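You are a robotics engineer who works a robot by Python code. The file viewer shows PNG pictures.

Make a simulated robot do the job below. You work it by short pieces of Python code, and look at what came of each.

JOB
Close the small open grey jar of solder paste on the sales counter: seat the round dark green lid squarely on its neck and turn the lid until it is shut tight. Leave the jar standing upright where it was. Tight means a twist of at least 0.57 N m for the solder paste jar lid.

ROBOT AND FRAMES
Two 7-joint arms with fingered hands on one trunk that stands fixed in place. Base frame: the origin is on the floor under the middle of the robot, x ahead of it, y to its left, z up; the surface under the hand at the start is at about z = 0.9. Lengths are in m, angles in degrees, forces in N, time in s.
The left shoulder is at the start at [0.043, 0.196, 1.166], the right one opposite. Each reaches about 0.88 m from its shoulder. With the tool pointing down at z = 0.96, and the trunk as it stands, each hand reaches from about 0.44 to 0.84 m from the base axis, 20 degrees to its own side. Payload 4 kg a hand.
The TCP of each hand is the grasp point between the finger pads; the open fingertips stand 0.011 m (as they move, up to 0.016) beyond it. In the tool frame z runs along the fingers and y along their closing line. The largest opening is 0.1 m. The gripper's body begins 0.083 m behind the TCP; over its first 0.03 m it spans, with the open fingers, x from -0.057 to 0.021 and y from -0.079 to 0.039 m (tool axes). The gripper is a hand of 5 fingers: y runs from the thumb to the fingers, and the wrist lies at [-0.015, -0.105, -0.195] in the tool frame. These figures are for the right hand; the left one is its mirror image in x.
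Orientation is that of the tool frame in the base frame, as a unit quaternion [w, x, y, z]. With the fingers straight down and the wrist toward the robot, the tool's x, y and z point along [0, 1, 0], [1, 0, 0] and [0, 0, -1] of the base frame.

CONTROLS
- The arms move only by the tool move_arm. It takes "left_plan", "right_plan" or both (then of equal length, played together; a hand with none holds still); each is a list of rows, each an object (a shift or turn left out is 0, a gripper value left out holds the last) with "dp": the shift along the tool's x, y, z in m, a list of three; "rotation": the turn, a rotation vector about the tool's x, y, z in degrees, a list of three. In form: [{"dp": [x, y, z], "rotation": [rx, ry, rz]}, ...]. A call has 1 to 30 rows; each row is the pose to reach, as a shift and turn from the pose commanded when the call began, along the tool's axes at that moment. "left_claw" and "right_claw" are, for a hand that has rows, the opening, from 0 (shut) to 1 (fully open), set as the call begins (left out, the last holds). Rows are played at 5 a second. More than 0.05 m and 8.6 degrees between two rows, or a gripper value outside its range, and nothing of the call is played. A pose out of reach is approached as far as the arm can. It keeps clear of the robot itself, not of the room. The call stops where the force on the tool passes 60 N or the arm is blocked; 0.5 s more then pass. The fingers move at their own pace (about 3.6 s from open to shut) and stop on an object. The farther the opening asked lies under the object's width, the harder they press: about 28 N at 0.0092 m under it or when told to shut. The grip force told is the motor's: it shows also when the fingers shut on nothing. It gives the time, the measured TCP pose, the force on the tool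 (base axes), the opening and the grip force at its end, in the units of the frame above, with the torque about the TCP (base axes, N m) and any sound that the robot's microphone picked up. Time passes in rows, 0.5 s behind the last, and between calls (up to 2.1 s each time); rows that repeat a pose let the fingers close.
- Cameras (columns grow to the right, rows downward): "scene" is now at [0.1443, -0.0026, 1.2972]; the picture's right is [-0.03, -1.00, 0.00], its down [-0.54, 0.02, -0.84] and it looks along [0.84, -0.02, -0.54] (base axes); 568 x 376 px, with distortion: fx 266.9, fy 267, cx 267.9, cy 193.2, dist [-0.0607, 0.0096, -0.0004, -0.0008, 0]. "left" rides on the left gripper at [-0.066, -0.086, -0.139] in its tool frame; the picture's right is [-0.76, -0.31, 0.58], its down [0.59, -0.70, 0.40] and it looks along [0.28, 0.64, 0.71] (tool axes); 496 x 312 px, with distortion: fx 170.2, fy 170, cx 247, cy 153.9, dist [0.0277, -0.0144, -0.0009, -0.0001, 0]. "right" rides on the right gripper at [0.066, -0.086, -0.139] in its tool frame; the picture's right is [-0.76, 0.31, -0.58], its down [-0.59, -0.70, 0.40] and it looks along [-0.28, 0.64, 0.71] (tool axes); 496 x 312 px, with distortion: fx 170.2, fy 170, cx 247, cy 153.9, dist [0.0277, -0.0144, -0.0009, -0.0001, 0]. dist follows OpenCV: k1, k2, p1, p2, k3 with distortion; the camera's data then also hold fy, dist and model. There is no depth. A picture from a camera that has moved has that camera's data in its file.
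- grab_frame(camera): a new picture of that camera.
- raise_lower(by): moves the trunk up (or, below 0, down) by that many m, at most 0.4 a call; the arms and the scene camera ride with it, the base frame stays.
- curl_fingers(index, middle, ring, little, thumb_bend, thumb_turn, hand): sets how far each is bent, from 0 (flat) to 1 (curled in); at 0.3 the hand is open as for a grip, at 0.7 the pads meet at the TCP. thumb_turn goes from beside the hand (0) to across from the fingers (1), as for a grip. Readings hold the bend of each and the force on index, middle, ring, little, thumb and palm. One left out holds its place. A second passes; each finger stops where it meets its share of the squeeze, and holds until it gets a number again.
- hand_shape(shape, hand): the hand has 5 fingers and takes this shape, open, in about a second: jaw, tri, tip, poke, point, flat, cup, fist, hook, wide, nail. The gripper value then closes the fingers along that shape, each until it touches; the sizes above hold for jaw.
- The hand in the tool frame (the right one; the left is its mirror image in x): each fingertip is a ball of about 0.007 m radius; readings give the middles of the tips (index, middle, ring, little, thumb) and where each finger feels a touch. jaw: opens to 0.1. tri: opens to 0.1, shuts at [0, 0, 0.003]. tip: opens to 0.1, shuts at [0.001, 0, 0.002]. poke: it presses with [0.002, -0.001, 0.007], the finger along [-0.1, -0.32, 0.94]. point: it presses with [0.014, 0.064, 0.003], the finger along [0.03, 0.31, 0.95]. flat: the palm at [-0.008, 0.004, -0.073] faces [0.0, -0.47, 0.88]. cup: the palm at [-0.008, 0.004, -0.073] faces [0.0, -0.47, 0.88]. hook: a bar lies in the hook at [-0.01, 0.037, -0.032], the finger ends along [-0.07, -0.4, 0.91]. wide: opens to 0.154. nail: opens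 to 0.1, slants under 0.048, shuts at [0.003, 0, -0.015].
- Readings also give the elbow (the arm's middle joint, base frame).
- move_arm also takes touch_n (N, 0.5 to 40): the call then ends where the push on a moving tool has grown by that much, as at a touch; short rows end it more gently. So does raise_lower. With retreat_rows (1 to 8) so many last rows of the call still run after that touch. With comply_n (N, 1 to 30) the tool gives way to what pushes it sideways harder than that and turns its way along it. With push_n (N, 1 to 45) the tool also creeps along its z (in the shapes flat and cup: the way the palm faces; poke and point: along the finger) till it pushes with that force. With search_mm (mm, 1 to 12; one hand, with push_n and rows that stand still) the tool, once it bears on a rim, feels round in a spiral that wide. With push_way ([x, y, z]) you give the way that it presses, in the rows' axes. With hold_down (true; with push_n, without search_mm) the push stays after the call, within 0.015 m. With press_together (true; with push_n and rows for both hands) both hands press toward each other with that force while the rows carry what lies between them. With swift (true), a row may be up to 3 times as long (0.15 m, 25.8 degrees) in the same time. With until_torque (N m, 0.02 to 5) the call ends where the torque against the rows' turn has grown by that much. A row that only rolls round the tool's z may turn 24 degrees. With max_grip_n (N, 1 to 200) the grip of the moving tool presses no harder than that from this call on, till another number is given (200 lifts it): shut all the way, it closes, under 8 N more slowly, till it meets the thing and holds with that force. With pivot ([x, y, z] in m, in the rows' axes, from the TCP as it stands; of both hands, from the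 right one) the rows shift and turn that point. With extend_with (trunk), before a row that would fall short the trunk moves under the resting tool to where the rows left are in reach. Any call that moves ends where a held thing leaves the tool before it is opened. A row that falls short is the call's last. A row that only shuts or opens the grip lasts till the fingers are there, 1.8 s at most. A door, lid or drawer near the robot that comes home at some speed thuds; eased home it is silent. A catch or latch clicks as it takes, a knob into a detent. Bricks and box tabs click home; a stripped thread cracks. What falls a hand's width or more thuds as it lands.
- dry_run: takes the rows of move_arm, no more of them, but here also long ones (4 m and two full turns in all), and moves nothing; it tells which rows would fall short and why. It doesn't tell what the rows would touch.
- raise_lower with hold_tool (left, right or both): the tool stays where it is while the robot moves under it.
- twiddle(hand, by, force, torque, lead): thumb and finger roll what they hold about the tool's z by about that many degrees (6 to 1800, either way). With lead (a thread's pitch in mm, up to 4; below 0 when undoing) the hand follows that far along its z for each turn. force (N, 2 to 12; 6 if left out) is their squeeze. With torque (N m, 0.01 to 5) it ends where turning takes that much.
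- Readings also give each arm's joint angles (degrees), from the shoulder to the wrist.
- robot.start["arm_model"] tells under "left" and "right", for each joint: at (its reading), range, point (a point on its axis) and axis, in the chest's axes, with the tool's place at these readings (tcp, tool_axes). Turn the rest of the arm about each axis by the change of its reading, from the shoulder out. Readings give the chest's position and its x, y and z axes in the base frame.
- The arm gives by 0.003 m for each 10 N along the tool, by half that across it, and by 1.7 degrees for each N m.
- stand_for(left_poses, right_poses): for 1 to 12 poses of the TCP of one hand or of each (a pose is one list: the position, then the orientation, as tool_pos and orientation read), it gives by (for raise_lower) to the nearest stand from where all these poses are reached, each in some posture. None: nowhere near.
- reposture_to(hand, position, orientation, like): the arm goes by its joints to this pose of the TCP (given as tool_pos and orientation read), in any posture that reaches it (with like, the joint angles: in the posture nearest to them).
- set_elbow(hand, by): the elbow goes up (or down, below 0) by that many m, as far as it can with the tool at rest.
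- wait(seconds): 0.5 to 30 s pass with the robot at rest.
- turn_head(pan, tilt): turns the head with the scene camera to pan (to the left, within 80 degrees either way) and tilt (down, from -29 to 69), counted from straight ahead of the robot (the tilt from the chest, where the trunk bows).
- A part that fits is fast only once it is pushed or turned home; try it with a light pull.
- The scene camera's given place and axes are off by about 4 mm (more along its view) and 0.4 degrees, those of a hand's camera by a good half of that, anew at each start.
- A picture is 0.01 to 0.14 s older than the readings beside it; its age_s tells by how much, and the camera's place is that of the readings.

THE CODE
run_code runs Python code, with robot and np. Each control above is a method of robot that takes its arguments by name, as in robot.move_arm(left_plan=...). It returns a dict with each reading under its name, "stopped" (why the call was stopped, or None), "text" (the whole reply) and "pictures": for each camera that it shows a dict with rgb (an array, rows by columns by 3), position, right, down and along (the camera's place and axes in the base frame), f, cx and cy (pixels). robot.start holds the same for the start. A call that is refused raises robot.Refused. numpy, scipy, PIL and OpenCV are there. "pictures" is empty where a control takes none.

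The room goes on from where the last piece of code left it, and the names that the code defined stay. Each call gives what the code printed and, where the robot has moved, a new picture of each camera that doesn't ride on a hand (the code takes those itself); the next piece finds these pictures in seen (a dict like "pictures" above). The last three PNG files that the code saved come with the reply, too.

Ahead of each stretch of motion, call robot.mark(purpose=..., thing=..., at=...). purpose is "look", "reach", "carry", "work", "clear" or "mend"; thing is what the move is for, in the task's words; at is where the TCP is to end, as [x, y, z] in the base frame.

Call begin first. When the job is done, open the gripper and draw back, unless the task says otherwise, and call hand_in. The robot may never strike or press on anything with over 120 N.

Request:
begin()

```text
The code runs in /workdir/runs/start0.
time_s: 0.0
left_tool_pos: [0.4916, 0.1109, 1.1384]
left_orientation: [0.0, 0.707, 0.708, -0.001]
left_contact_force: [0.2, 0.8, 0.3]
left_ft_torque: [-0.02, -0.02, -0.05]
left_finger_gap: 0.0997
left_gripper_force: 0.2
left_shape: jaw
left_bend: [0.3, 0.3, 0.3, 0.3, 0.3, 0.98]
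left_finger forces: [0.0, 0.1, 0.0, 0.1, 0.1, 0.0]
left_fingertips: [[-0.006, 0.0546, 0.0003], [0.0111, 0.0566, 0.0038], [0.0277, 0.0581, 0.0002], [0.0432, 0.0537, -0.0211], [0.0001, -0.0585, 0.0025]]
left_joint angles: [86.3, 35.5, -48.1, 119.1, 62.0, -115.2, 63.8]
left_elbow: [0.3396, 0.3752, 1.1443]
right_tool_pos: [0.5515, -0.2908, 1.15]
right_orientation: [0.0, 0.707, 0.707, 0.0]
right_contact_force: [-0.3, -0.5, -0.2]
right_ft_torque: [0.0, 0.03, 0.02]
right_finger_gap: 0.0998
right_gripper_force: 0.1
right_shape: jaw
right_bend: [0.3, 0.3, 0.3, 0.3, 0.3, 0.98]
right_finger forces: [0.0, 0.1, 0.1, 0.0, 0.0, 0.0]
right_fingertips: [[0.0063, 0.0551, 0.0002], [-0.0111, 0.0563, 0.0035], [-0.0286, 0.0569, 0.0007], [-0.0427, 0.0531, -0.0214], [-0.0003, -0.0574, 0.0028]]
right_joint angles: [75.6, 48.6, -29.6, 104.2, 59.2, -108.1, 31.8]
right_elbow: [0.2774, -0.444, 1.1117]
trunk travel left (down, up): [-0.365, 0.382]
chest position: [0.0245, 0.0, 1.1677]
chest axes: [[0.997, 0.0004, -0.0776], [-0.0004, 1.0, 0.0], [0.0776, 0.0, 0.997]]
head pan, tilt: [-1.7, 32.9]
at 0 s; pictures: scene
```

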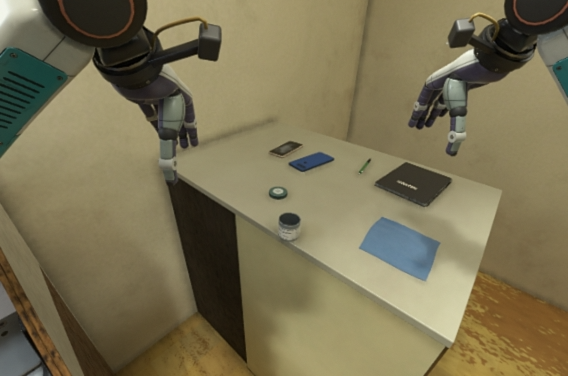

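```python
import cv2, json
from PIL import Image
print(robot.start.keys())
print(robot.start['arm_model'])
P={}
for c in ['scene','left','right']:
    r=robot.grab_frame(camera=c)
    p=r['pictures'][c]; P[c]=p
    print(c,{k:v for k,v in p.items() if k!='rgb'})
    im=Image.fromarray(p['rgb']); im.resize((im.width*2,im.height*2),Image.LANCZOS).save(f'{c}.png')
```

```text
dict_keys(['stopped', 'text', 'time_s', 'left_tool_pos', 'left_orientation', 'left_contact_force', 'left_ft_torque', 'left_finger_gap', 'left_gripper_force', 'left_shape', 'left_bend', 'left_finger forces', 'left_fingertips', 'left_joint angles', 'left_elbow', 'right_tool_pos', 'right_orientation', 'right_contact_force', 'right_ft_torque', 'right_finger_gap', 'right_gripper_force', 'right_shape', 'right_bend', 'right_finger forces', 'right_fingertips', 'right_joint angles', 'right_elbow', 'trunk travel left (down, up)', 'chest position', 'chest axes', 'head pan, tilt', 'pictures', 'arm_model'])
{'left': {'at': [86.27, 35.46, -48.14, 119.08, 62.05, -115.17, 63.81], 'range': [[-66.0, 170.0], [-23.0, 147.0], [-147.0, 147.0], [2.0, 144.0], [-164.0, 164.0], [-115.0, 115.0], [-172.0, 172.0]], 'point': [[0.0195, 0.1253, 0.0003], [0.0195, 0.1962, 0.0003], [0.1032, 0.256, -0.0052], [0.3129, 0.3769, 0.0016], [0.3435, 0.301, 0.0688], [0.3476, 0.1261, 0.1944], [0.384, 0.1261, 0.1532]], 'axis': [[0.0, -1.0, 0.0], [0.0646, 0.0, 0.9979], [-0.8128, -0.5801, 0.0526], [0.3382, -0.5436, -0.7682], [-0.0194, 0.8121, -0.5832], [-0.6726, -0.4422, -0.5934], [-0.6613, -0.0007, 0.7501]], 'slides': [False, False, False, False, False, False, False], 'tcp': [0.4675, 0.1112, 0.0081], 'tool_axes': [[-0.0012, 1.0, 0.0], [0.9971, 0.0012, 0.0767], [0.0767, 0.0001, -0.9971]]}, 'right': {'at': [75.56, 48.58, -29.62, 104.23, 59.24, -108.09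, 31.82], 'range': [[-66.0, 170.0], [-23.0, 147.0], [-147.0, 147.0], [2.0, 144.0], [-164.0, 164.0], [-115.0, 115.0], [-172.0, 172.0]], 'point': [[0.0195, -0.1252, 0.0003], [0.0195, -0.1961, 0.0003], [0.0854, -0.2734, -0.0167], [0.2569, -0.4436, -0.0334], [0.3206, -0.4124, 0.0451], [0.4069, -0.3044, 0.2104], [0.4433, -0.3044, 0.1691]], 'axis': [[0.0, -1.0, 0.0], [-0.2489, 0.0, -0.9685], [0.6407, -0.7499, -0.1646], [-0.5084, -0.5751, 0.641], [0.4003, 0.5013, 0.7672], [0.3952, -0.8497, 0.349], [0.6617, -0.0002, -0.7498]], 'slides': [False, False, False, False, False, False, False], 'tcp': [0.5268, -0.2895, 0.0241], 'tool_axes': [[0.0001, 1.0, -0.0002], [0.997, -0.0001, 0.0772], [0.0772, -0.0002, -0.997]]}}
scene {'position': array([ 0.1443, -0.0026,  1.2972]), 'right': array([-0.0287, -0.9996,  0.    ]), 'down': array([-0.5427,  0.0156, -0.8398]), 'along': array([ 0.8394, -0.0241, -0.5429]), 'f': 266.9, 'cx': 267.9, 'cy': 193.2, 'fy': 267.0, 'dist': array([-0.0607,  0.0096, -0.0004, -0.0008,  0.    ]), 'model': 'radial', 'age_s': 0.048}
left {'position': array([0.405 , 0.0458, 1.2772]), 'right': array([-0.3068, -0.7577, -0.5761]), 'down': array([-0.7043,  0.5879, -0.398 ]), 'along': array([ 0.6403,  0.2836, -0.7139]), 'f': 170.2, 'cx': 247.0, 'cy': 153.9, 'fy': 170.0, 'dist': array([ 0.0277, -0.0144, -0.0009, -0.0001,  0.    ]), 'model': 'radial', 'age_s': 0.04}
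right {'position': array([ 0.4657, -0.2237,  1.2901]), 'right': array([ 0.3072, -0.7558,  0.5783]), 'down': array([-0.7034, -0.5897, -0.3971]), 'along': array([ 0.6411, -0.2847, -0.7127]), 'f': 170.2, 'cx': 247.0, 'cy': 153.9, 'fy': 170.0, 'dist': array([ 0.0277, -0.0144, -0.0009, -0.0001,  0.    ]), 'model': 'radial', 'age_s': 0.049}
at 0 s; pictures: scene.png, left.png, right.png
```

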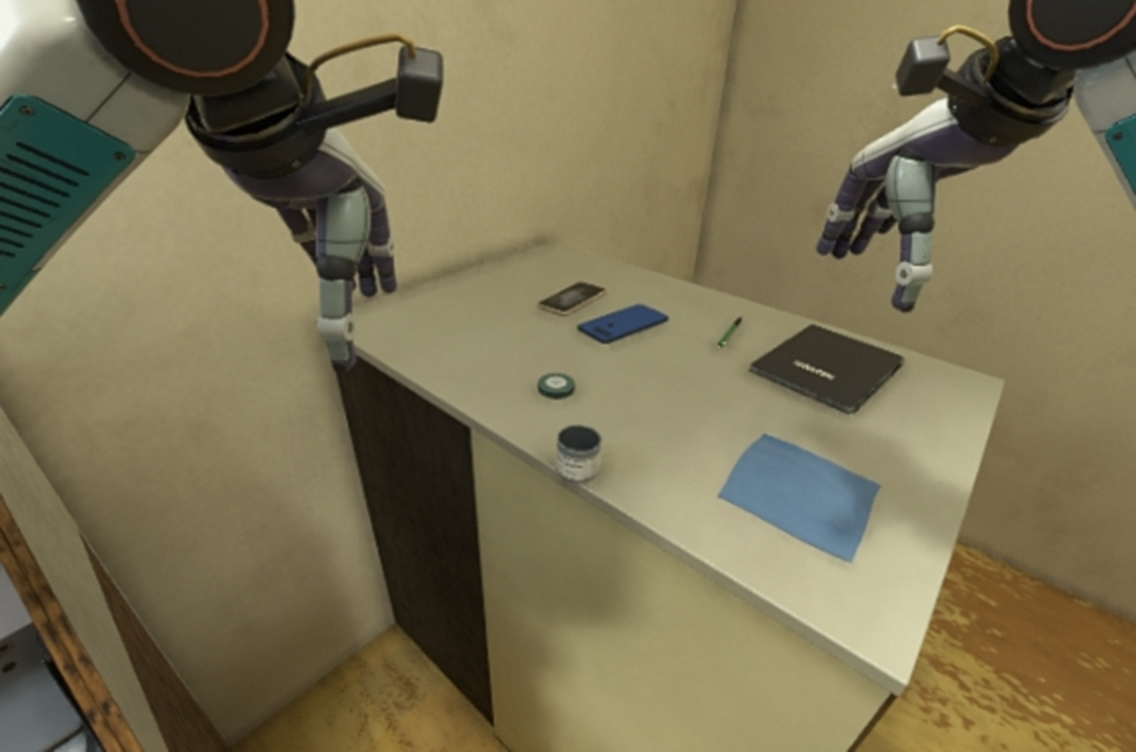

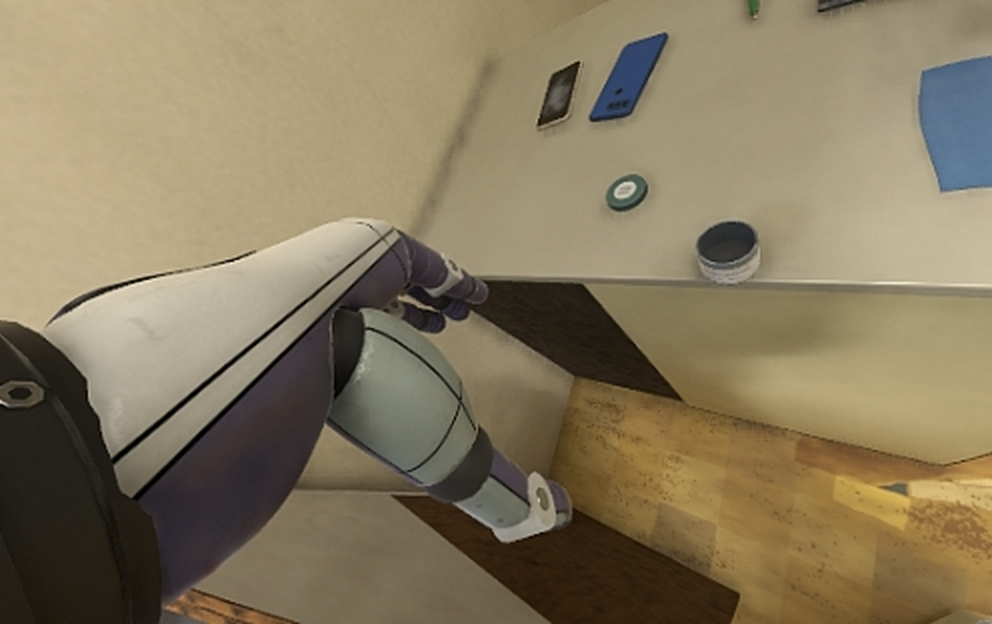

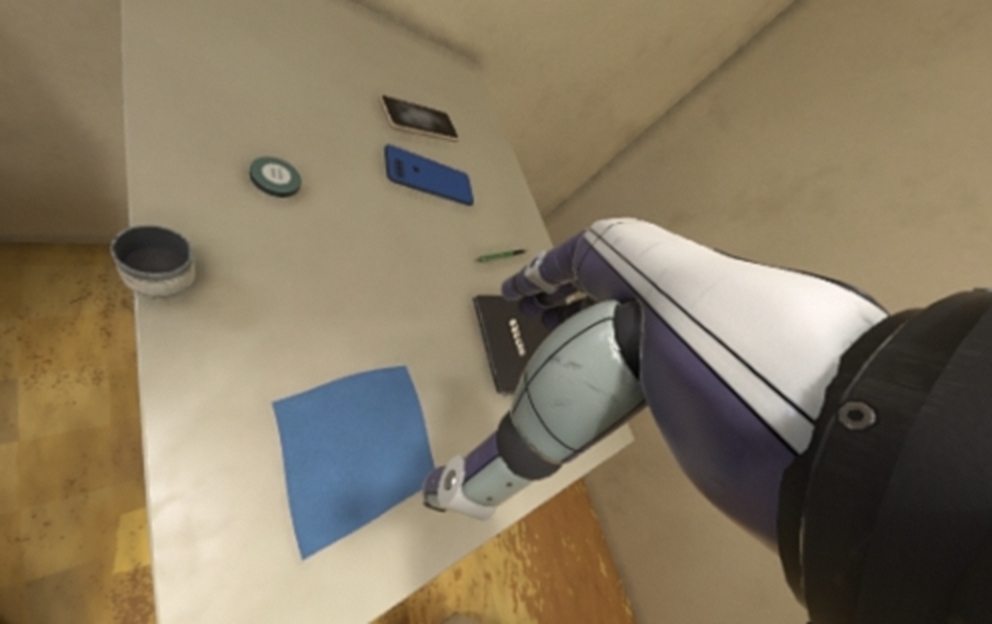

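```python
def K_(p): return np.array([[p['f'],0,p['cx']],[0,p['fy'],p['cy']],[0,0,1.]])
def Rc(p): return np.array([p['right'],p['down'],p['along']]).T
def ray(p,u,v):
    x=cv2.undistortPoints(np.array([[[u,v]]],float),K_(p),np.array(p['dist'],float))[0,0]
    d=Rc(p)@np.array([x[0],x[1],1.]); return np.array(p['position']),d/np.linalg.norm(d)
def proj(p,X):
    X=np.atleast_2d(np.array(X,float)); Y=(X-np.array(p['position']))@Rc(p)
    return cv2.projectPoints(Y,np.zeros(3),np.zeros(3),K_(p),np.array(p['dist'],float))[0][:,0]
def onz(p,u,v,z):
    o,d=ray(p,u,v); return o+d*(z-o[2])/d[2]
def tri(obs):
    A=np.zeros((3,3));b=np.zeros(3)
    rs=[ray(*o) for o in obs]
    for o,d in rs:
        M=np.eye(3)-np.outer(d,d);A+=M;b+=M@o
    X=np.linalg.solve(A,b)
    return X,[np.linalg.norm(np.cross(X-o,d)) for o,d in rs]
def crop(p,u,v,h=30,s=12,curves=(),grid=True):
    u0=int(u)-h;v0=int(v)-h
    M=np.array([[s,0,-(u0-0.5)*s-0.5],[0,s,-(v0-0.5)*s-0.5]],float)
    im=cv2.warpAffine(p['rgb'],M,(2*h*s,2*h*s),flags=cv2.INTER_CUBIC)
    f=lambda q:(int(round((q[0]-u0+0.5)*s-0.5)),int(round((q[1]-v0+0.5)*s-0.5)))
    if grid:
        st=10 if h<=50 else 20
        for k in range((u0//st+1)*st,u0+2*h,st):
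            x=f((k,0))[0];cv2.line(im,(x,0),(x,10),(255,255,0),1);cv2.putText(im,str(k),(x-12,24),0,0.45,(255,255,0),1)
        for k in range((v0//st+1)*st,v0+2*h,st):
            y=f((0,k))[1];cv2.line(im,(0,y),(10,y),(255,255,0),1);cv2.putText(im,str(k),(12,y+4),0,0.45,(255,255,0),1)
    for X,col in curves:
        for q in proj(p,X): cv2.circle(im,f(q),1,col,-1)
    return im
def save(name,ims): Image.fromarray(np.hstack(ims) if isinstance(ims,list) else ims).save(name)
jp={'scene':(289,226),'left':(364,126),'right':(77,130)}
lp={'scene':(278,192),'left':(313,96),'right':(137,88)}
save('a.png',[crop(P[c],*jp[c],h=26,s=11) for c in P])
save('b.png',[crop(P[c],*lp[c],h=20,s=14) for c in P])
print(tri([(P['scene'],289.3,219),(P['left'],363.5,120.5),(P['right'],75,124.5)]))
print(tri([(P['scene'],278,191),(P['left'],312.5,94.5),(P['right'],137.7,86.5)]))
```

```text
(array([ 0.59198296, -0.06331173,  0.94282713]), [np.float64(0.0025383705161436507), np.float64(0.0032898354609675706), np.float64(0.002766271704873052)])
(array([ 0.76160169, -0.04926179,  0.90732189]), [np.float64(0.0026208156254183376), np.float64(0.002428438517803272), np.float64(0.0025331645016259314)])
at 0 s; pictures: a.png, b.png
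```

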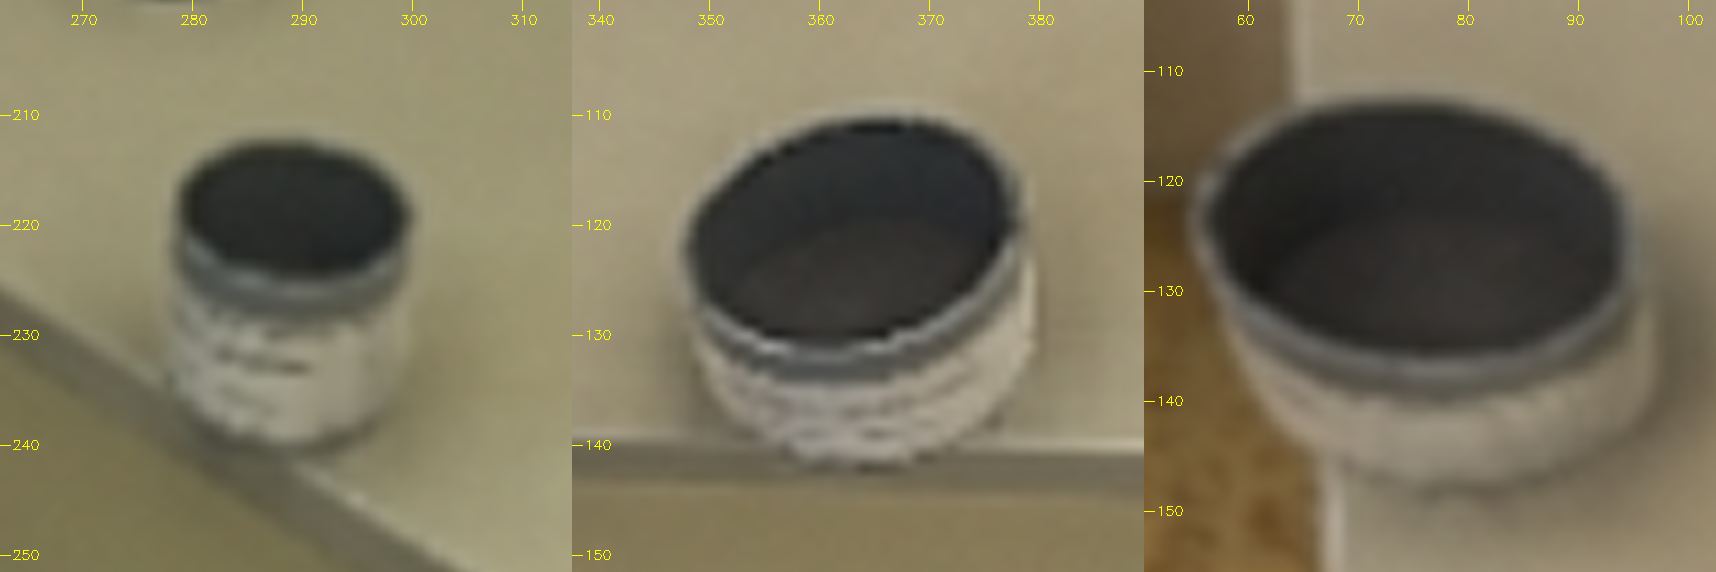

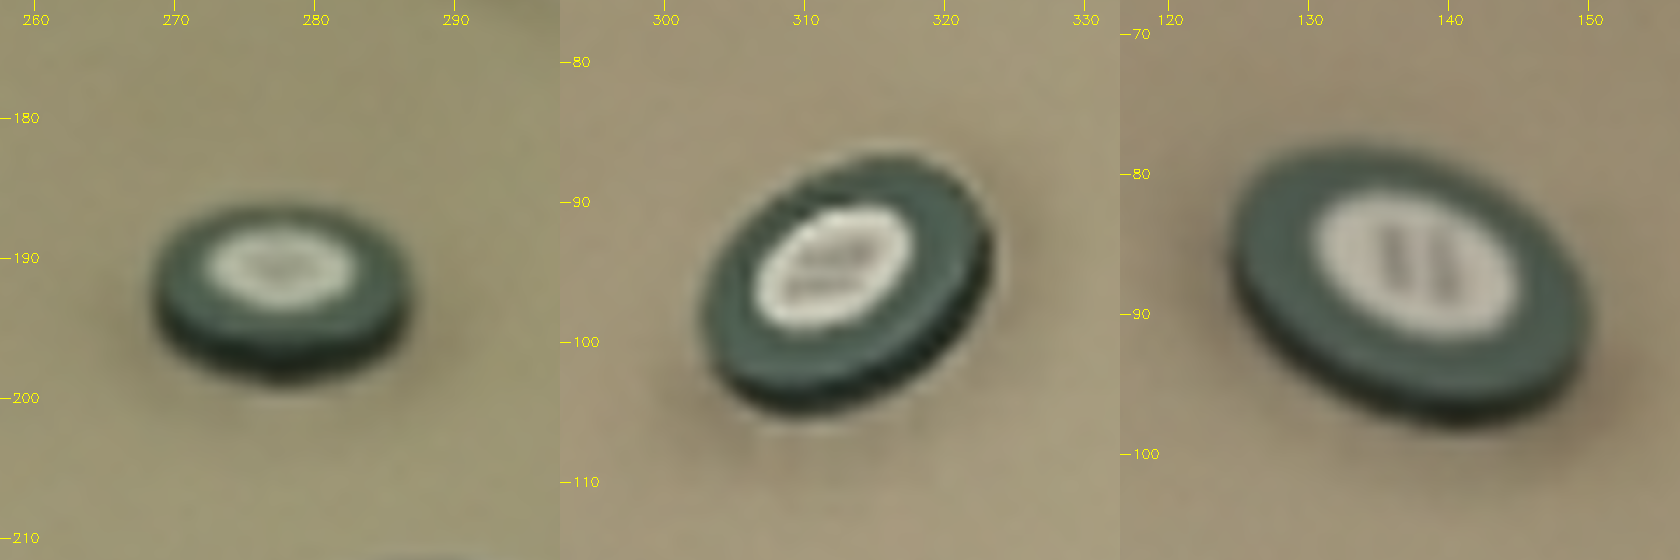

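```python
def circ(c,r,n=48):
    t=np.linspace(0,2*np.pi,n,endpoint=False); return np.array(c)+np.c_[r*np.cos(t),r*np.sin(t),0*t]
print(tri([(P['scene'],288.8,218.7),(P['left'],363,120.7),(P['right'],75.2,124.8)]))
print(tri([(P['scene'],277.7,190.7),(P['left'],312.1,94.7),(P['right'],137.7,86.5)]))
save('a.png',[crop(P['scene'],380,240,h=40,s=7),crop(P['left'],460,65,h=40,s=7),crop(P['right'],170,200,h=40,s=7)])
save('b.png',[crop(P['scene'],303,158,h=40,s=7),crop(P['left'],300,42,h=40,s=7),crop(P['right'],214,75,h=40,s=7)])
for c,pts in {'scene':[(236,210),(452,342),(300,249)],'left':[(250,138),(340,139),(480,141)],'right':[(61,30),(65,112),(68,160),(78,290)]}.items():
    print(c,[onz(P[c],*q,0.9).round(3) for q in pts])
```

```text
(array([ 0.59252834, -0.0628156 ,  0.94235696]), [np.float64(0.002705403827850367), np.float64(0.0031898430460559784), np.float64(0.002081608406581668)])
(array([ 0.76237202, -0.04860329,  0.90708143]), [np.float64(0.002165868939350783), np.float64(0.0021677270774194913), np.float64(0.0019496316189563125)])
scene [array([0.683, 0.062, 0.9  ]), array([ 0.337, -0.286,  0.9  ]), array([ 0.543, -0.081,  0.9  ])]
left [array([0.79 , 0.164, 0.9  ]), array([ 0.608, -0.022,  0.9  ]), array([ 0.475, -0.158,  0.9  ])]
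right [array([0.768, 0.132, 0.9  ]), array([ 0.621, -0.015,  0.9  ]), array([ 0.553, -0.083,  0.9  ]), array([ 0.411, -0.226,  0.9  ])]
at 0 s; pictures: a.png, b.png
```

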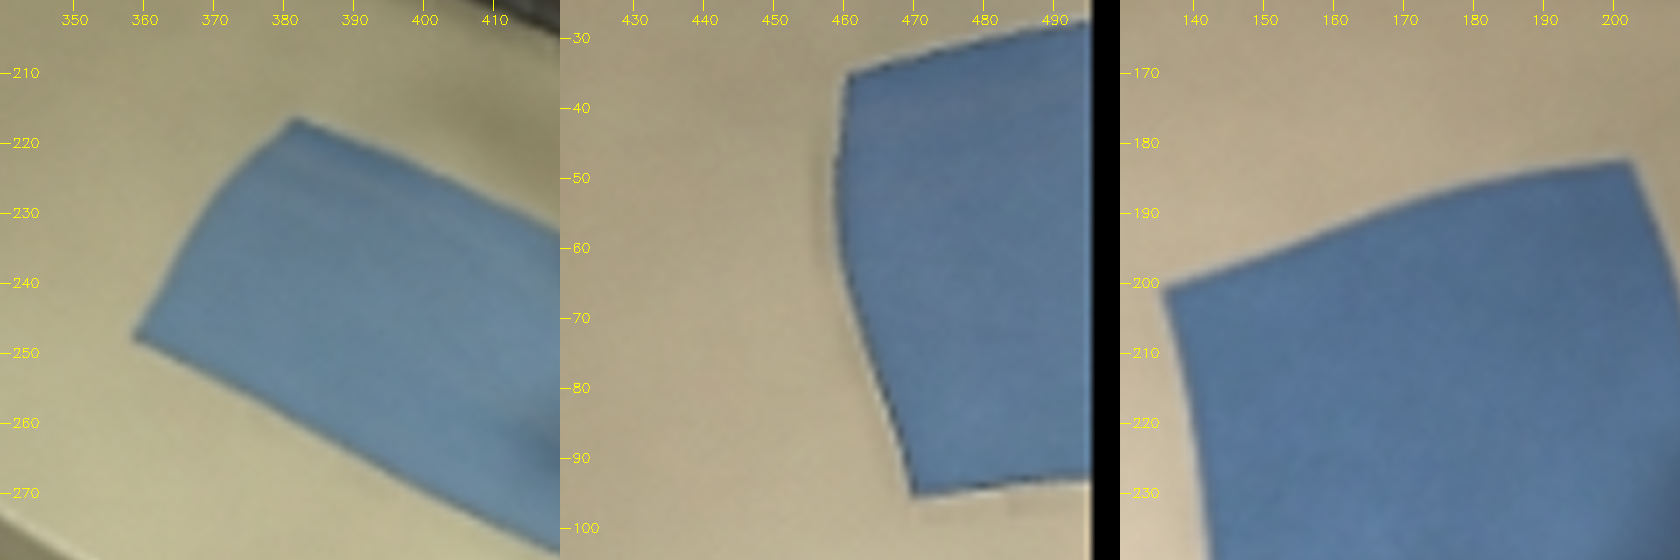

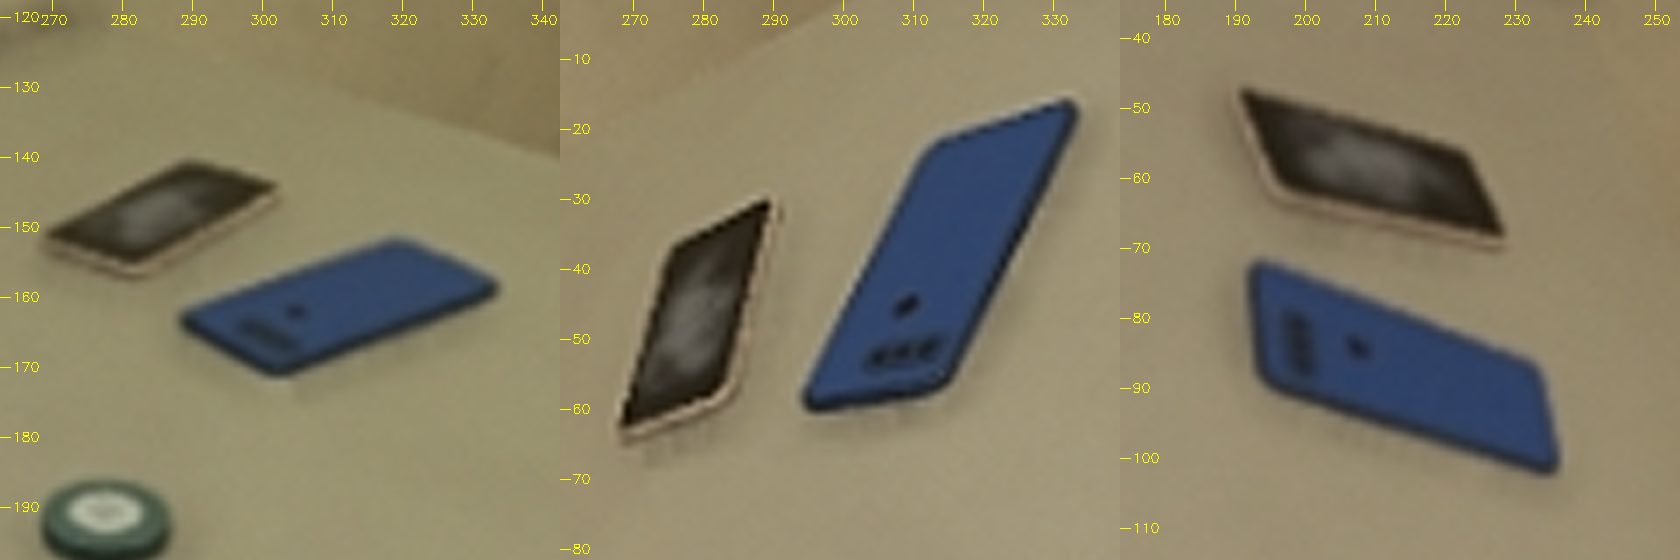

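```python
from scipy.optimize import least_squares
from scipy.spatial.transform import Rotation as Ro
F={'jar':[(288.8,218.7),(363,120.7),(75.2,124.8)],'lid':[(277.7,190.7),(312.1,94.7),(137.7,86.5)],
'c1':[(358.3,247.8),(470,95.6),(135.6,200.8)],'c2':[(381.5,216.1),(460.5,35.2),(202.6,182.1)],
'dot':[(304.8,162.2),(309,45.2),(207.5,84.1)],'p1':[(268.7,151.3),(268.1,63),(190.5,47.3)],'p2':[(302.2,144.2),(289.8,29.8),(228.5,68.3)]}
for k,v in F.items(): print(k,tri([(P[c],*q) for c,q in zip(P,v)]))
def adj(p,d):
    q=dict(p);R=Rc(p)@Ro.from_rotvec(d[3:]).as_matrix()
    q['position']=np.array(p['position'])+Rc(p)@d[:3];q['right'],q['down'],q['along']=R.T;return q
sg=np.r_[[.003,.003,.005],[np.radians(.3)]*3,[.0016,.0016,.003],[np.radians(.18)]*3,[.0016,.0016,.003],[np.radians(.18)]*3]
X0=np.array([tri([(P[c],*q) for c,q in zip(P,v)])[0] for v in F.values()])
def res(x):
    r=[x[:18]/sg];X=x[18:].reshape(-1,3)
    for i,c in enumerate(P):
        r.append(((proj(adj(P[c],x[6*i:6*i+6]),X)-np.array([v[i] for v in F.values()]))/0.35).ravel())
    return np.concatenate(r)
s=least_squares(res,np.r_[np.zeros(18),X0.ravel()],x_scale=0.001)
print((s.x[:18]/sg).round(2),s.cost);XX=dict(zip(F,s.x[18:].reshape(-1,3)));print(XX)
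D={c:s.x[6*i:6*i+6] for i,c in enumerate(P)}
Q={c:adj(P[c],D[c]) for c in P}
J=XX['jar'];L=XX['lid'];zt=0.897
cj=[(circ(J,0.0235),(255,0,0)),(circ([J[0],J[1],zt],0.025),(0,255,0))]
cl=[(circ(L-[0,0,0.002],0.0255),(255,0,0)),(circ([L[0],L[1],zt],0.0255),(0,255,0))]
save('a.png',[crop(Q[c],*jp[c],h=26,s=11,curves=cj) for c in P])
save('b.png',[crop(Q[c],*lp[c],h=20,s=14,curves=cl) for c in P])
```

```text
jar (array([ 0.59252834, -0.0628156 ,  0.94235696]), [np.float64(0.002705403827850367), np.float64(0.0031898430460559784), np.float64(0.002081608406581668)])
lid (array([ 0.76237202, -0.04860329,  0.90708143]), [np.float64(0.002165868939350783), np.float64(0.0021677270774194913), np.float64(0.0019496316189563125)])
c1 (array([ 0.54438748, -0.2087522 ,  0.89849537]), [np.float64(0.003720017021829557), np.float64(0.004426215809791076), np.float64(0.003006870294645391)])
c2 (array([ 0.64893357, -0.3003604 ,  0.90087204]), [np.float64(0.004758501380676044), np.float64(0.004405026077776472), np.float64(0.002906401758066713)])
dot (array([ 0.94615088, -0.15134163,  0.90378686]), [np.float64(0.004140310939412237), np.float64(0.0033569467934431566), np.float64(0.0023675785422623166)])
p1 (array([ 1.03857086, -0.03159716,  0.90303749]), [np.float64(0.003046910213658992), np.float64(0.0020943982648793397), np.float64(0.0018320059209836954)])
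p2 (array([ 1.10018661, -0.16393013,  0.90538987]), [np.float64(0.005118727193284521), np.float64(0.0036918669502769524), np.float64(0.0030171622687530653)])
[ 0.48 -0.31 -1.42  0.7  -0.05 -0.36 -0.15 -0.58  1.57  0.05 -0.11 -0.42
 -0.46  0.39 -0.81 -0.36 -0.44  0.25] 5.336811376011734
{'jar': array([ 0.59127515, -0.06226542,  0.94577413]), 'lid': array([ 0.75901688, -0.04800134,  0.91173014]), 'c1': array([ 0.54417366, -0.20822957,  0.90040064]), 'c2': array([ 0.6486468 , -0.29976358,  0.90266063]), 'dot': array([ 0.94206311, -0.15011282,  0.90815398]), 'p1': array([ 1.03244975, -0.03114956,  0.90810576]), 'p2': array([ 1.09514825, -0.16260743,  0.90985416])}
at 0 s; pictures: a.png, b.png
```

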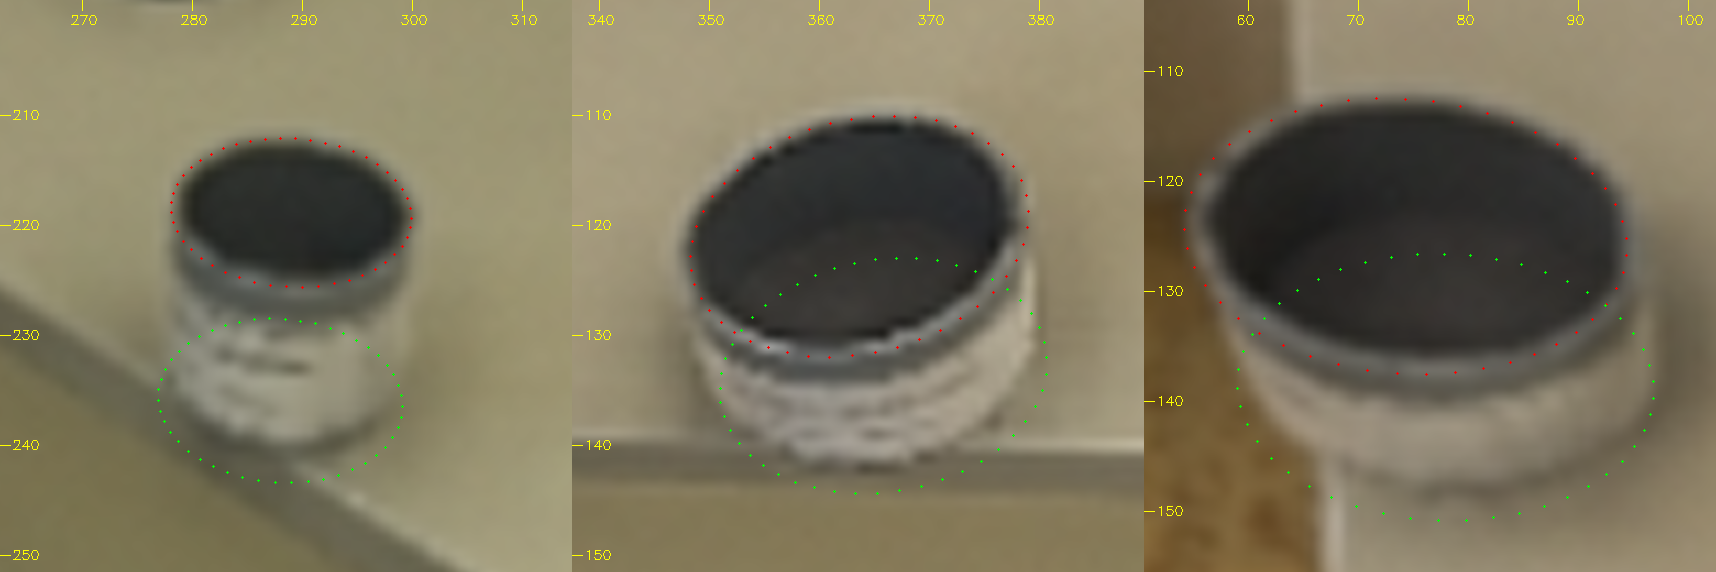

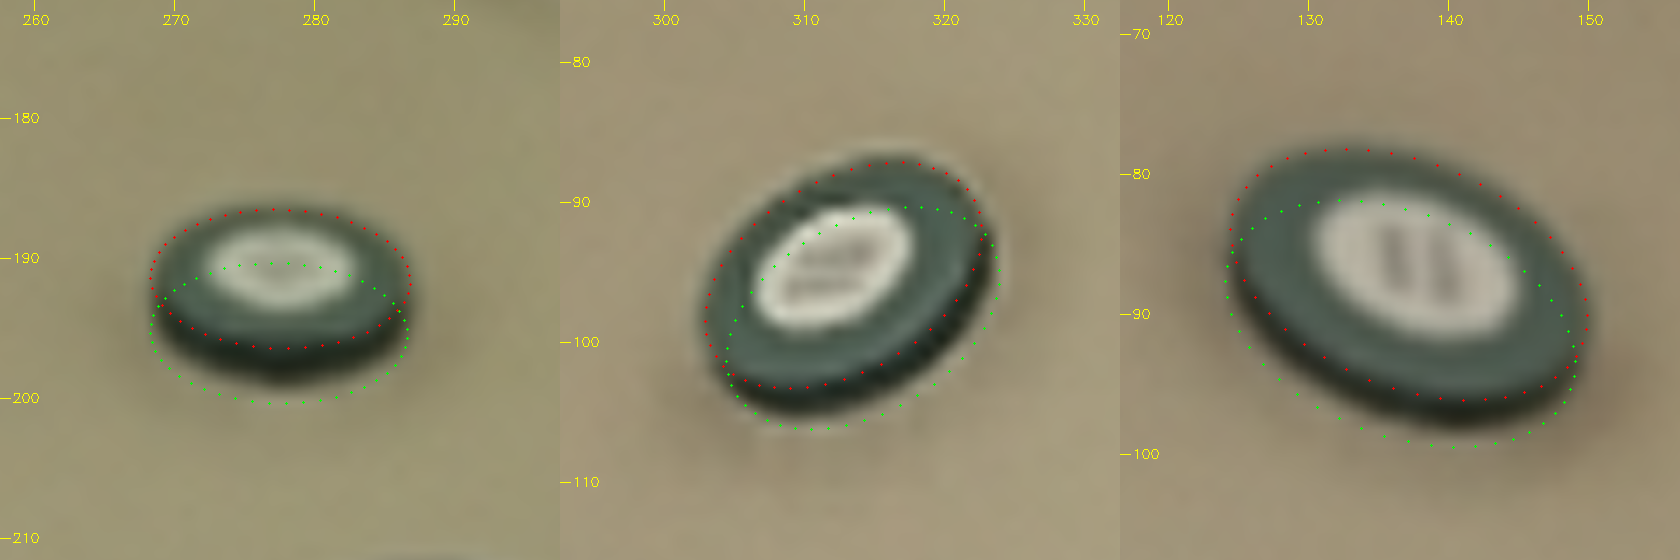

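```python
for c,pts in {'scene':[(236,210),(292,243.3),(300,248.3),(264,226.5)],'left':[(340,138.8),(388,140)],'right':[(64,106),(66.7,150),(66.8,155)]}.items():
    print(c,[(lambda X:(X[:2].round(3),round(((J[0]-X[0])-(J[1]-X[1]))*.7071,4)))(onz(Q[c],*q,0.9005)) for q in pts])
S=dict(robot.start)
def q2R(q): return Ro.from_quat([q[1],q[2],q[3],q[0]]).as_matrix()
def R2q(R): q=Ro.from_matrix(R).as_quat(); return [q[3],q[0],q[1],q[2]]
def pose(h,r=None):
    r=r or S; return np.array(r[h+'_tool_pos']),q2R(r[h+'_orientation'])
CMD={h:pose(h) for h in['left','right']}
def Rdown(psi):
    a=np.radians(psi);y=np.array([np.cos(a),np.sin(a),0]);z=np.array([0,0,-1.]);return np.c_[np.cross(y,z),y,z]
def Rside(head,pitch=0,roll=0):
    a=np.radians(head);z=np.array([np.cos(a),np.sin(a),0]);x=np.array([0,0,-1.]);R=np.c_[x,np.cross(z,x),z]
    return R@Ro.from_euler('y',pitch,degrees=True).as_matrix()@Ro.from_euler('z',roll,degrees=True).as_matrix()
def rows(h,poses,base=None):
    p0,R0=base or CMD[h]
    return [{'dp':(R0.T@(np.array(p)-p0)).tolist(),'rotation':Ro.from_matrix(R0.T@R).as_rotvec(degrees=True).tolist()} for p,R in poses]
Jt=np.array([J[0],J[1],0.955])
for psi0 in [60,90,120,150]:
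    pl=[([L[0],L[1],0.98],Rdown(psi0)),([L[0],L[1],0.916],Rdown(psi0)),(Jt+[0,0,.03],Rdown(psi0)),(Jt,Rdown(psi0))]+[(Jt,Rdown(a)) for a in np.arange(psi0-15,-121,-15)]
    print(psi0,robot.dry_run(right_plan=rows('right',pl))['text'])
for hd in [-20,-30,-45,-60]:
    R=Rside(hd,5);p=np.array([J[0],J[1],0.918])
    print(hd,robot.dry_run(left_plan=rows('left',[(p-R[:,2]*0.08,R),(p,R)]))['text'])
```

```text
scene [(array([0.687, 0.061]), np.float64(0.0194)), (array([ 0.563, -0.068]), np.float64(0.016)), (array([ 0.547, -0.084]), np.float64(0.0162)), (array([ 0.621, -0.009]), np.float64(0.0171))]
left [(array([ 0.611, -0.021]), np.float64(0.0152)), (array([ 0.554, -0.078]), np.float64(0.0157))]
right [(array([ 0.627, -0.004]), np.float64(0.0161)), (array([ 0.563, -0.068]), np.float64(0.016)), (array([ 0.556, -0.074]), np.float64(0.0163))]
60 right hand would fall short: row 1, 2 (row 1: the arm is stretched; short by 0.015 m and 3.0 degrees; another posture of the arm reaches the last pose; with extend_with the robot looks for a place from which the rows are in reach)
right fingertips at the last pose, as now bent (base frame): [[0.568, -0.112, 0.956], [0.552, -0.105, 0.952], [0.538, -0.096, 0.956], [0.527, -0.085, 0.977], [0.619, -0.011, 0.953]]
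90 right hand would fall short: row 1, 2, 3 (row 1: the arm is stretched; short by 0.066 m and 16.0 degrees; another posture of the arm reaches the last pose; with extend_with the robot looks for a place from which the rows are in reach)
right fingertips at the last pose, as now bent (base frame): [[0.568, -0.112, 0.956], [0.552, -0.105, 0.952], [0.538, -0.096, 0.956], [0.527, -0.085, 0.977], [0.619, -0.011, 0.953]]
120 right hand would fall short: row 1, 2, 3 (row 1: the arm is stretched; short by 0.105 m and 35.0 degrees; another posture of the arm reaches the last pose; with extend_with the robot looks for a place from which the rows are in reach)
right fingertips at the last pose, as now bent (base frame): [[0.568, -0.112, 0.956], [0.552, -0.105, 0.952], [0.538, -0.096, 0.956], [0.527, -0.085, 0.977], [0.619, -0.011, 0.953]]
150 right hand would fall short: row 1, 2, 3 (row 1: the arm is stretched; short by 0.137 m and 57.0 degrees; another posture of the arm reaches the last pose; with extend_with the robot looks for a place from which the rows are in reach)
right fingertips at the last pose, as now bent (base frame): [[0.568, -0.112, 0.956], [0.552, -0.105, 0.952], [0.538, -0.096, 0.956], [0.527, -0.085, 0.977], [0.619, -0.011, 0.953]]
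-20 every row is in reach
left fingertips at the last pose, as now bent (base frame): [[0.609, -0.01, 0.925], [0.612, -0.009, 0.908], [0.608, -0.006, 0.891], [0.585, -0.002, 0.878], [0.573, -0.117, 0.918]]
-30 every row is in reach
left fingertips at the last pose, as now bent (base frame): [[0.618, -0.014, 0.925], [0.621, -0.014, 0.908], [0.617, -0.01, 0.891], [0.596, -0.003, 0.878], [0.564, -0.113, 0.918]]
-45 every row is in reach
left fingertips at the last pose, as now bent (base frame): [[0.629, -0.023, 0.925], [0.633, -0.024, 0.908], [0.629, -0.019, 0.891], [0.611, -0.006, 0.878], [0.551, -0.105, 0.918]]
-60 every row is in reach
left fingertips at the last pose, as now bent (base frame): [[0.638, -0.035, 0.925], [0.641, -0.036, 0.908], [0.639, -0.031, 0.891], [0.625, -0.013, 0.878], [0.541, -0.093, 0.918]]
at 0 s; pictures: scene
```

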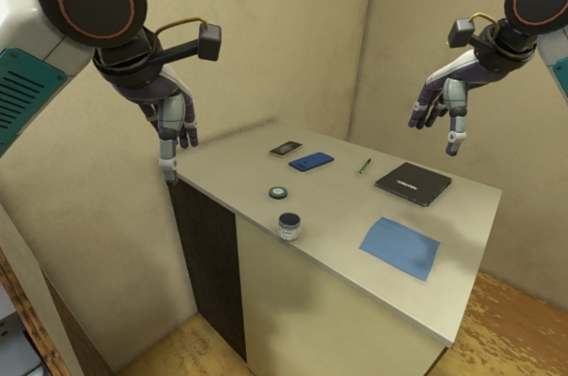

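```python
robot.mark(purpose='reach',thing='dark green lid',at=[float(L[0]),float(L[1]),0.916])
r=robot.hand_shape(shape='tri',hand='right')
robot.mark(purpose='reach',thing='grey jar of solder paste',at=[float(J[0]),float(J[1]),0.919])
r=robot.hand_shape(shape='tri',hand='left');S.update(r);print(r['text'])
def grab(cs=('scene','left','right'),sv=True):
    out={}
    for c in cs:
        p=robot.grab_frame(camera=c)['pictures'][c];out[c]=p
        if sv:
            im=Image.fromarray(p['rgb']); im.resize((im.width*2,im.height*2),Image.LANCZOS).save(f'{c}.png')
    return out
P1=grab()
```

```text
time_s: 1.8
left_tool_pos: [0.4916, 0.1109, 1.1384]
left_orientation: [0.0, 0.707, 0.708, -0.001]
left_contact_force: [0.5, -0.1, -0.3]
left_ft_torque: [0.01, 0.01, 0.0]
left_finger_gap: 0.0997
left_gripper_force: 0.0
left_shape: tri
left_bend: [0.31, 0.3, 0.9, 0.91, 0.29, 0.98]
left_finger forces: [0.1, 0.0, 0.1, 0.0, 0.0, 0.0]
left_fingertips: [[-0.0084, 0.0557, -0.0002], [0.0091, 0.0572, 0.0033], [0.024, -0.0152, -0.0336], [0.0348, -0.0139, -0.0405], [0.0001, -0.0585, 0.0025]]
left_joint angles: [86.3, 35.5, -48.1, 119.1, 62.0, -115.2, 63.8]
left_elbow: [0.3396, 0.3752, 1.1443]
right_tool_pos: [0.5515, -0.2909, 1.15]
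right_orientation: [0.0, 0.707, 0.707, 0.0]
right_contact_force: [-0.5, -0.7, -0.7]
right_ft_torque: [-0.02, -0.02, 0.03]
right_finger_gap: 0.0996
right_gripper_force: 0.1
right_shape: tri
right_bend: [0.31, 0.3, 0.93, 0.95, 0.29, 0.98]
right_finger forces: [0.1, 0.0, 0.0, 0.0, 0.0, 0.0]
right_fingertips: [[0.009, 0.0555, 0.0001], [-0.0087, 0.0569, 0.0036], [-0.0245, -0.0153, -0.04], [-0.0331, -0.0158, -0.0487], [-0.0003, -0.0574, 0.0028]]
right_joint angles: [75.6, 48.6, -29.6, 104.2, 59.2, -108.1, 31.8]
right_elbow: [0.2762, -0.4438, 1.1123]
trunk travel left (down, up): [-0.365, 0.382]
chest position: [0.0245, 0.0, 1.1677]
chest axes: [[0.997, 0.0004, -0.0776], [-0.0004, 1.0, 0.0001], [0.0776, 0.0, 0.997]]
head pan, tilt: [-1.7, 32.9]
at 2 s; pictures: scene, scene.png, left.png, right.png
```

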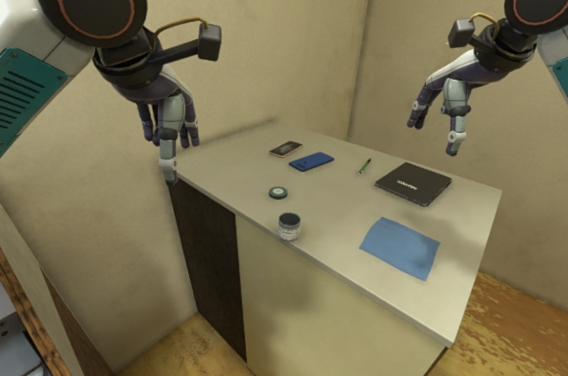

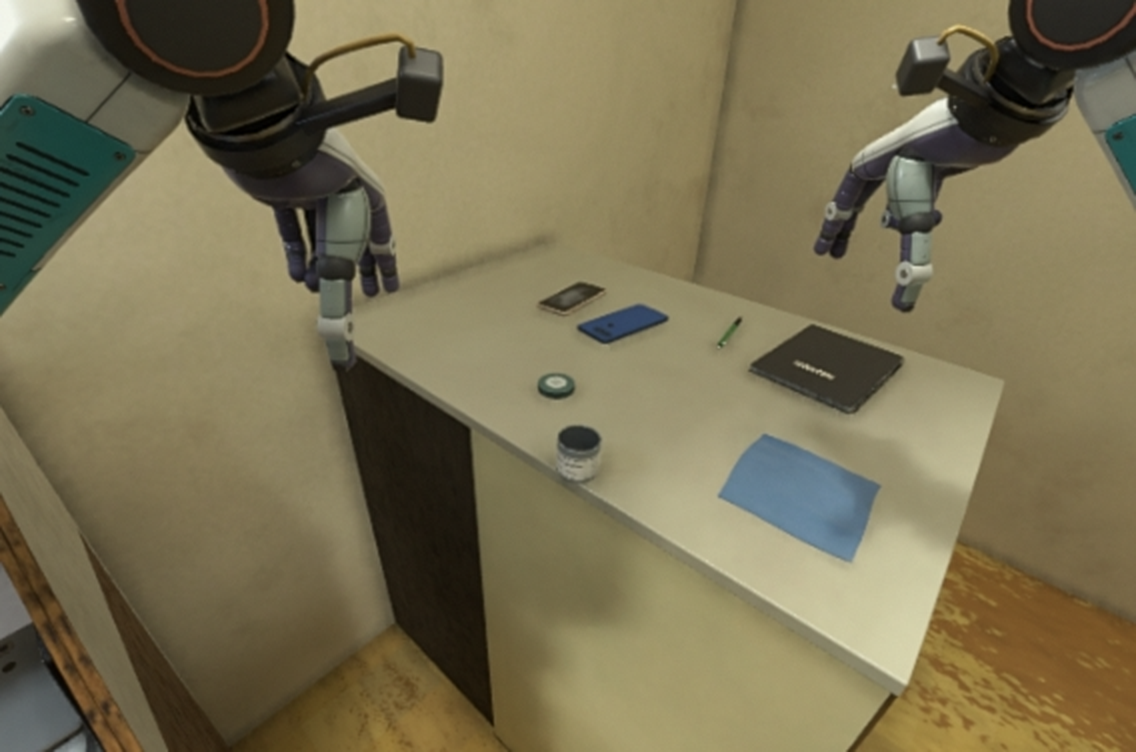

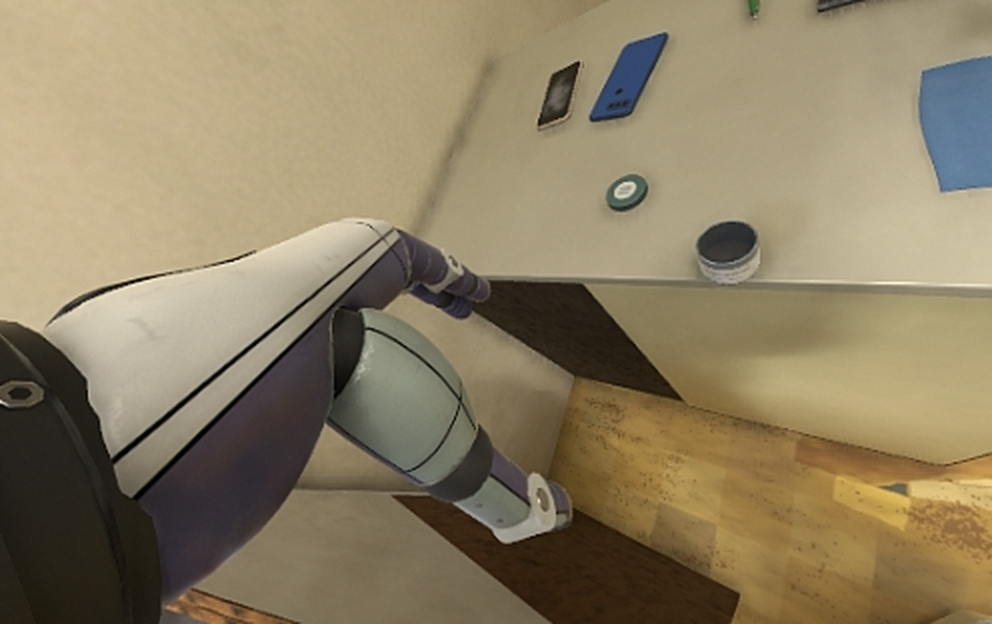

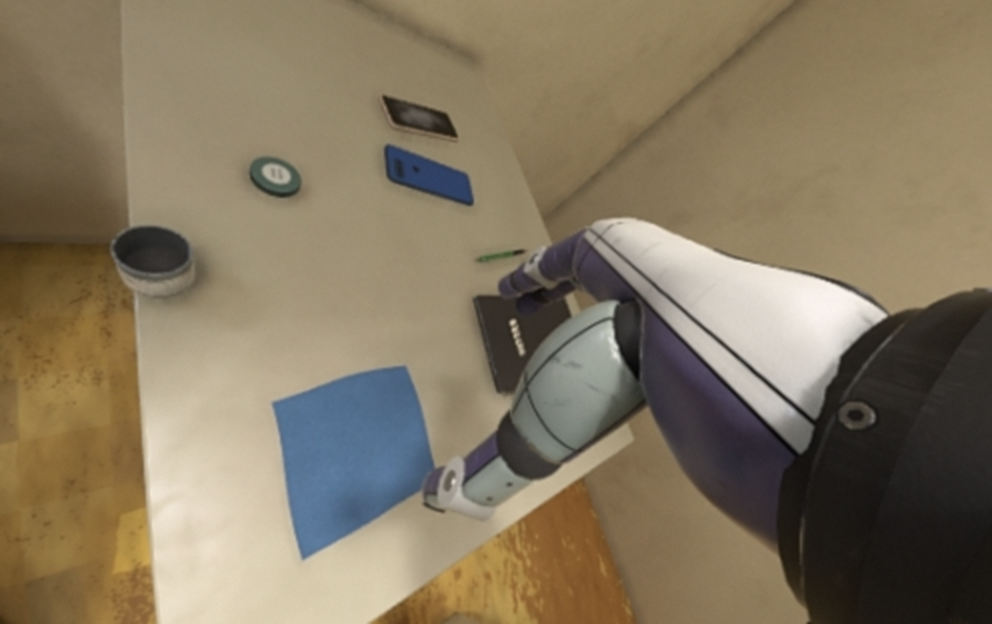

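```python
fl=onz(Q['left'],370,297,0);print('floor corner',fl)
for z in [0.7,0.8,0.9,1.0,1.1]:
    print(z,onz(Q['left'],196,248,z).round(3),onz(Q['left'],148,246,z).round(3),onz(Q['left'],95,296,z).round(3),onz(Q['scene'],0,205,z).round(3),onz(Q['scene'],0,250,z).round(3),onz(Q['scene'],62,375,z).round(3))
print(onz(Q['left'],288,188,0),onz(Q['scene'],197,312,0))
from scipy.spatial.transform import Slerp
def ease(n,k=0.3):
    t=(np.arange(n)+0.5)/n; v=np.minimum(1,np.minimum(t,1-t)/k+0.15); return np.cumsum(v)/v.sum()
def path(p0,R0,ctrl,R1,n,rot_end=1.0,rot_start=0.0):
    from math import comb
    C=np.array([p0]+list(ctrl));m=len(C)-1
    sl=Slerp([0,1],Ro.from_matrix([R0,R1]));out=[]
    for t in ease(n):
        t=min(t,1);p=sum(comb(m,i)*t**i*(1-t)**(m-i)*C[i] for i in range(m+1))
        out.append((p,sl(np.clip((t-rot_start)/(rot_end-rot_start),0,1)).as_matrix()))
    return out
def steps(h,pl):
    a=[CMD[h]]+pl
    return max(np.linalg.norm(a[i+1][0]-a[i][0]) for i in range(len(pl))),max(np.degrees(Ro.from_matrix(a[i][1].T@a[i+1][1]).magnitude()) for i in range(len(pl)))
RL=Rside(-37,3);pLpre=np.array([J[0],J[1],0.921])-RL[:,2]*0.06
plL=path(*CMD['left'],[pLpre-RL[:,2]*0.07+[0,0,0.02],pLpre],RL,18)
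PSI0=35
pRpre=np.array([L[0],L[1],0.965])
plR=path(*CMD['right'],[pRpre+[-0.03,-0.03,0.10],pRpre],Rdown(PSI0),18)
print(steps('left',plL),steps('right',plR))
box=np.array([[x,y,z] for x in(-.024,.058) for y in(-.068,.067) for z in(-.127,.016)])
for p,R in plL:
    B=p+box@R.T;print(p.round(3),'out of edge',((0.631-(B[:,0]-B[:,1]))*.7071).min().round(3),B[:,2].min().round(3))
r=robot.dry_run(left_plan=rows('left',plL+[(np.array([J[0],J[1],0.918]),RL)]),right_plan=rows('right',plR+[(np.array([L[0],L[1],0.91]),Rdown(PSI0))]));print(r)
```

```text
floor corner [0.26403525 0.24855961 0.        ]
0.7 [0.668 0.674 0.7  ] [0.831 1.044 0.7  ] [0.759 1.596 0.7  ] [1.014 1.07  0.7  ] [0.755 0.853 0.7  ] [0.387 0.417 0.7  ]
0.8 [0.623 0.565 0.8  ] [0.757 0.87  0.8  ] [0.698 1.326 0.8  ] [0.869 0.892 0.8  ] [0.652 0.711 0.8  ] [0.345 0.347 0.8  ]
0.9 [0.578 0.456 0.9  ] [0.684 0.697 0.9  ] [0.637 1.057 0.9  ] [0.723 0.713 0.9  ] [0.55  0.568 0.9  ] [0.304 0.277 0.9  ]
1.0 [0.533 0.346 1.   ] [0.61  0.523 1.   ] [0.576 0.787 1.   ] [0.578 0.535 1.   ] [0.448 0.426 1.   ] [0.263 0.207 1.   ]
1.1 [0.488 0.237 1.1  ] [0.537 0.349 1.1  ] [0.515 0.517 1.1  ] [0.432 0.356 1.1  ] [0.345 0.284 1.1  ] [0.222 0.137 1.1  ]
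[0.99121453 0.34621558 0.        ] [0.99365155 0.35221631 0.        ]
(np.float64(0.02528537364147268), np.float64(7.004836367317559)) (np.float64(0.03482929376281805), np.float64(2.4770642201834963))
[0.491 0.108 1.132] out of edge 0.11 1.114
[0.491 0.102 1.121] out of edge 0.107 1.099
[0.491 0.094 1.105] out of edge 0.101 1.078
[0.492 0.084 1.086] out of edge 0.095 1.052
[0.493 0.072 1.064] out of edge 0.088 1.022
[0.494 0.061 1.043] out of edge 0.081 0.994
[0.496 0.05  1.023] out of edge 0.075 0.969
[0.499 0.039 1.006] out of edge 0.069 0.946
[0.503 0.029 0.99 ] out of edge 0.064 0.926
[0.507 0.02  0.975] out of edge 0.059 0.909
[0.511 0.011 0.963] out of edge 0.055 0.895
[0.516 0.002 0.952] out of edge 0.051 0.883
[ 0.522 -0.005  0.942] out of edge 0.047 0.874
[ 0.528 -0.013  0.935] out of edge 0.041 0.869
[ 0.534 -0.018  0.93 ] out of edge 0.031 0.866
[ 0.538 -0.022  0.927] out of edge 0.024 0.865
[ 0.542 -0.025  0.925] out of edge 0.019 0.865
[ 0.543 -0.026  0.924] out of edge 0.017 0.865
{'stopped': None, 'text': 'every row is in reach\nleft fingertips at the last pose, as now bent (base frame): [[0.624, -0.018, 0.927], [0.627, -0.018, 0.91], [0.552, -0.052, 0.897], [0.547, -0.046, 0.886], [0.558, -0.11, 0.919]]\nright fingertips at the last pose, as now bent (base frame): [[0.798, -0.008, 0.911], [0.81, -0.021, 0.907], [0.759, -0.076, 0.951], [0.764, -0.083, 0.959], [0.711, -0.08, 0.908]]', 'every row is in reach': '', 'left fingertips at the last pose, as now bent (base frame)': [[0.624, -0.018, 0.927], [0.627, -0.018, 0.91], [0.552, -0.052, 0.897], [0.547, -0.046, 0.886], [0.558, -0.11, 0.919]], 'right fingertips at the last pose, as now bent (base frame)': [[0.798, -0.008, 0.911], [0.81, -0.021, 0.907], [0.759, -0.076, 0.951], [0.764, -0.083, 0.959], [0.711, -0.08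, 0.908]], 'pictures': {}}
at 2 s; pictures: scene
```

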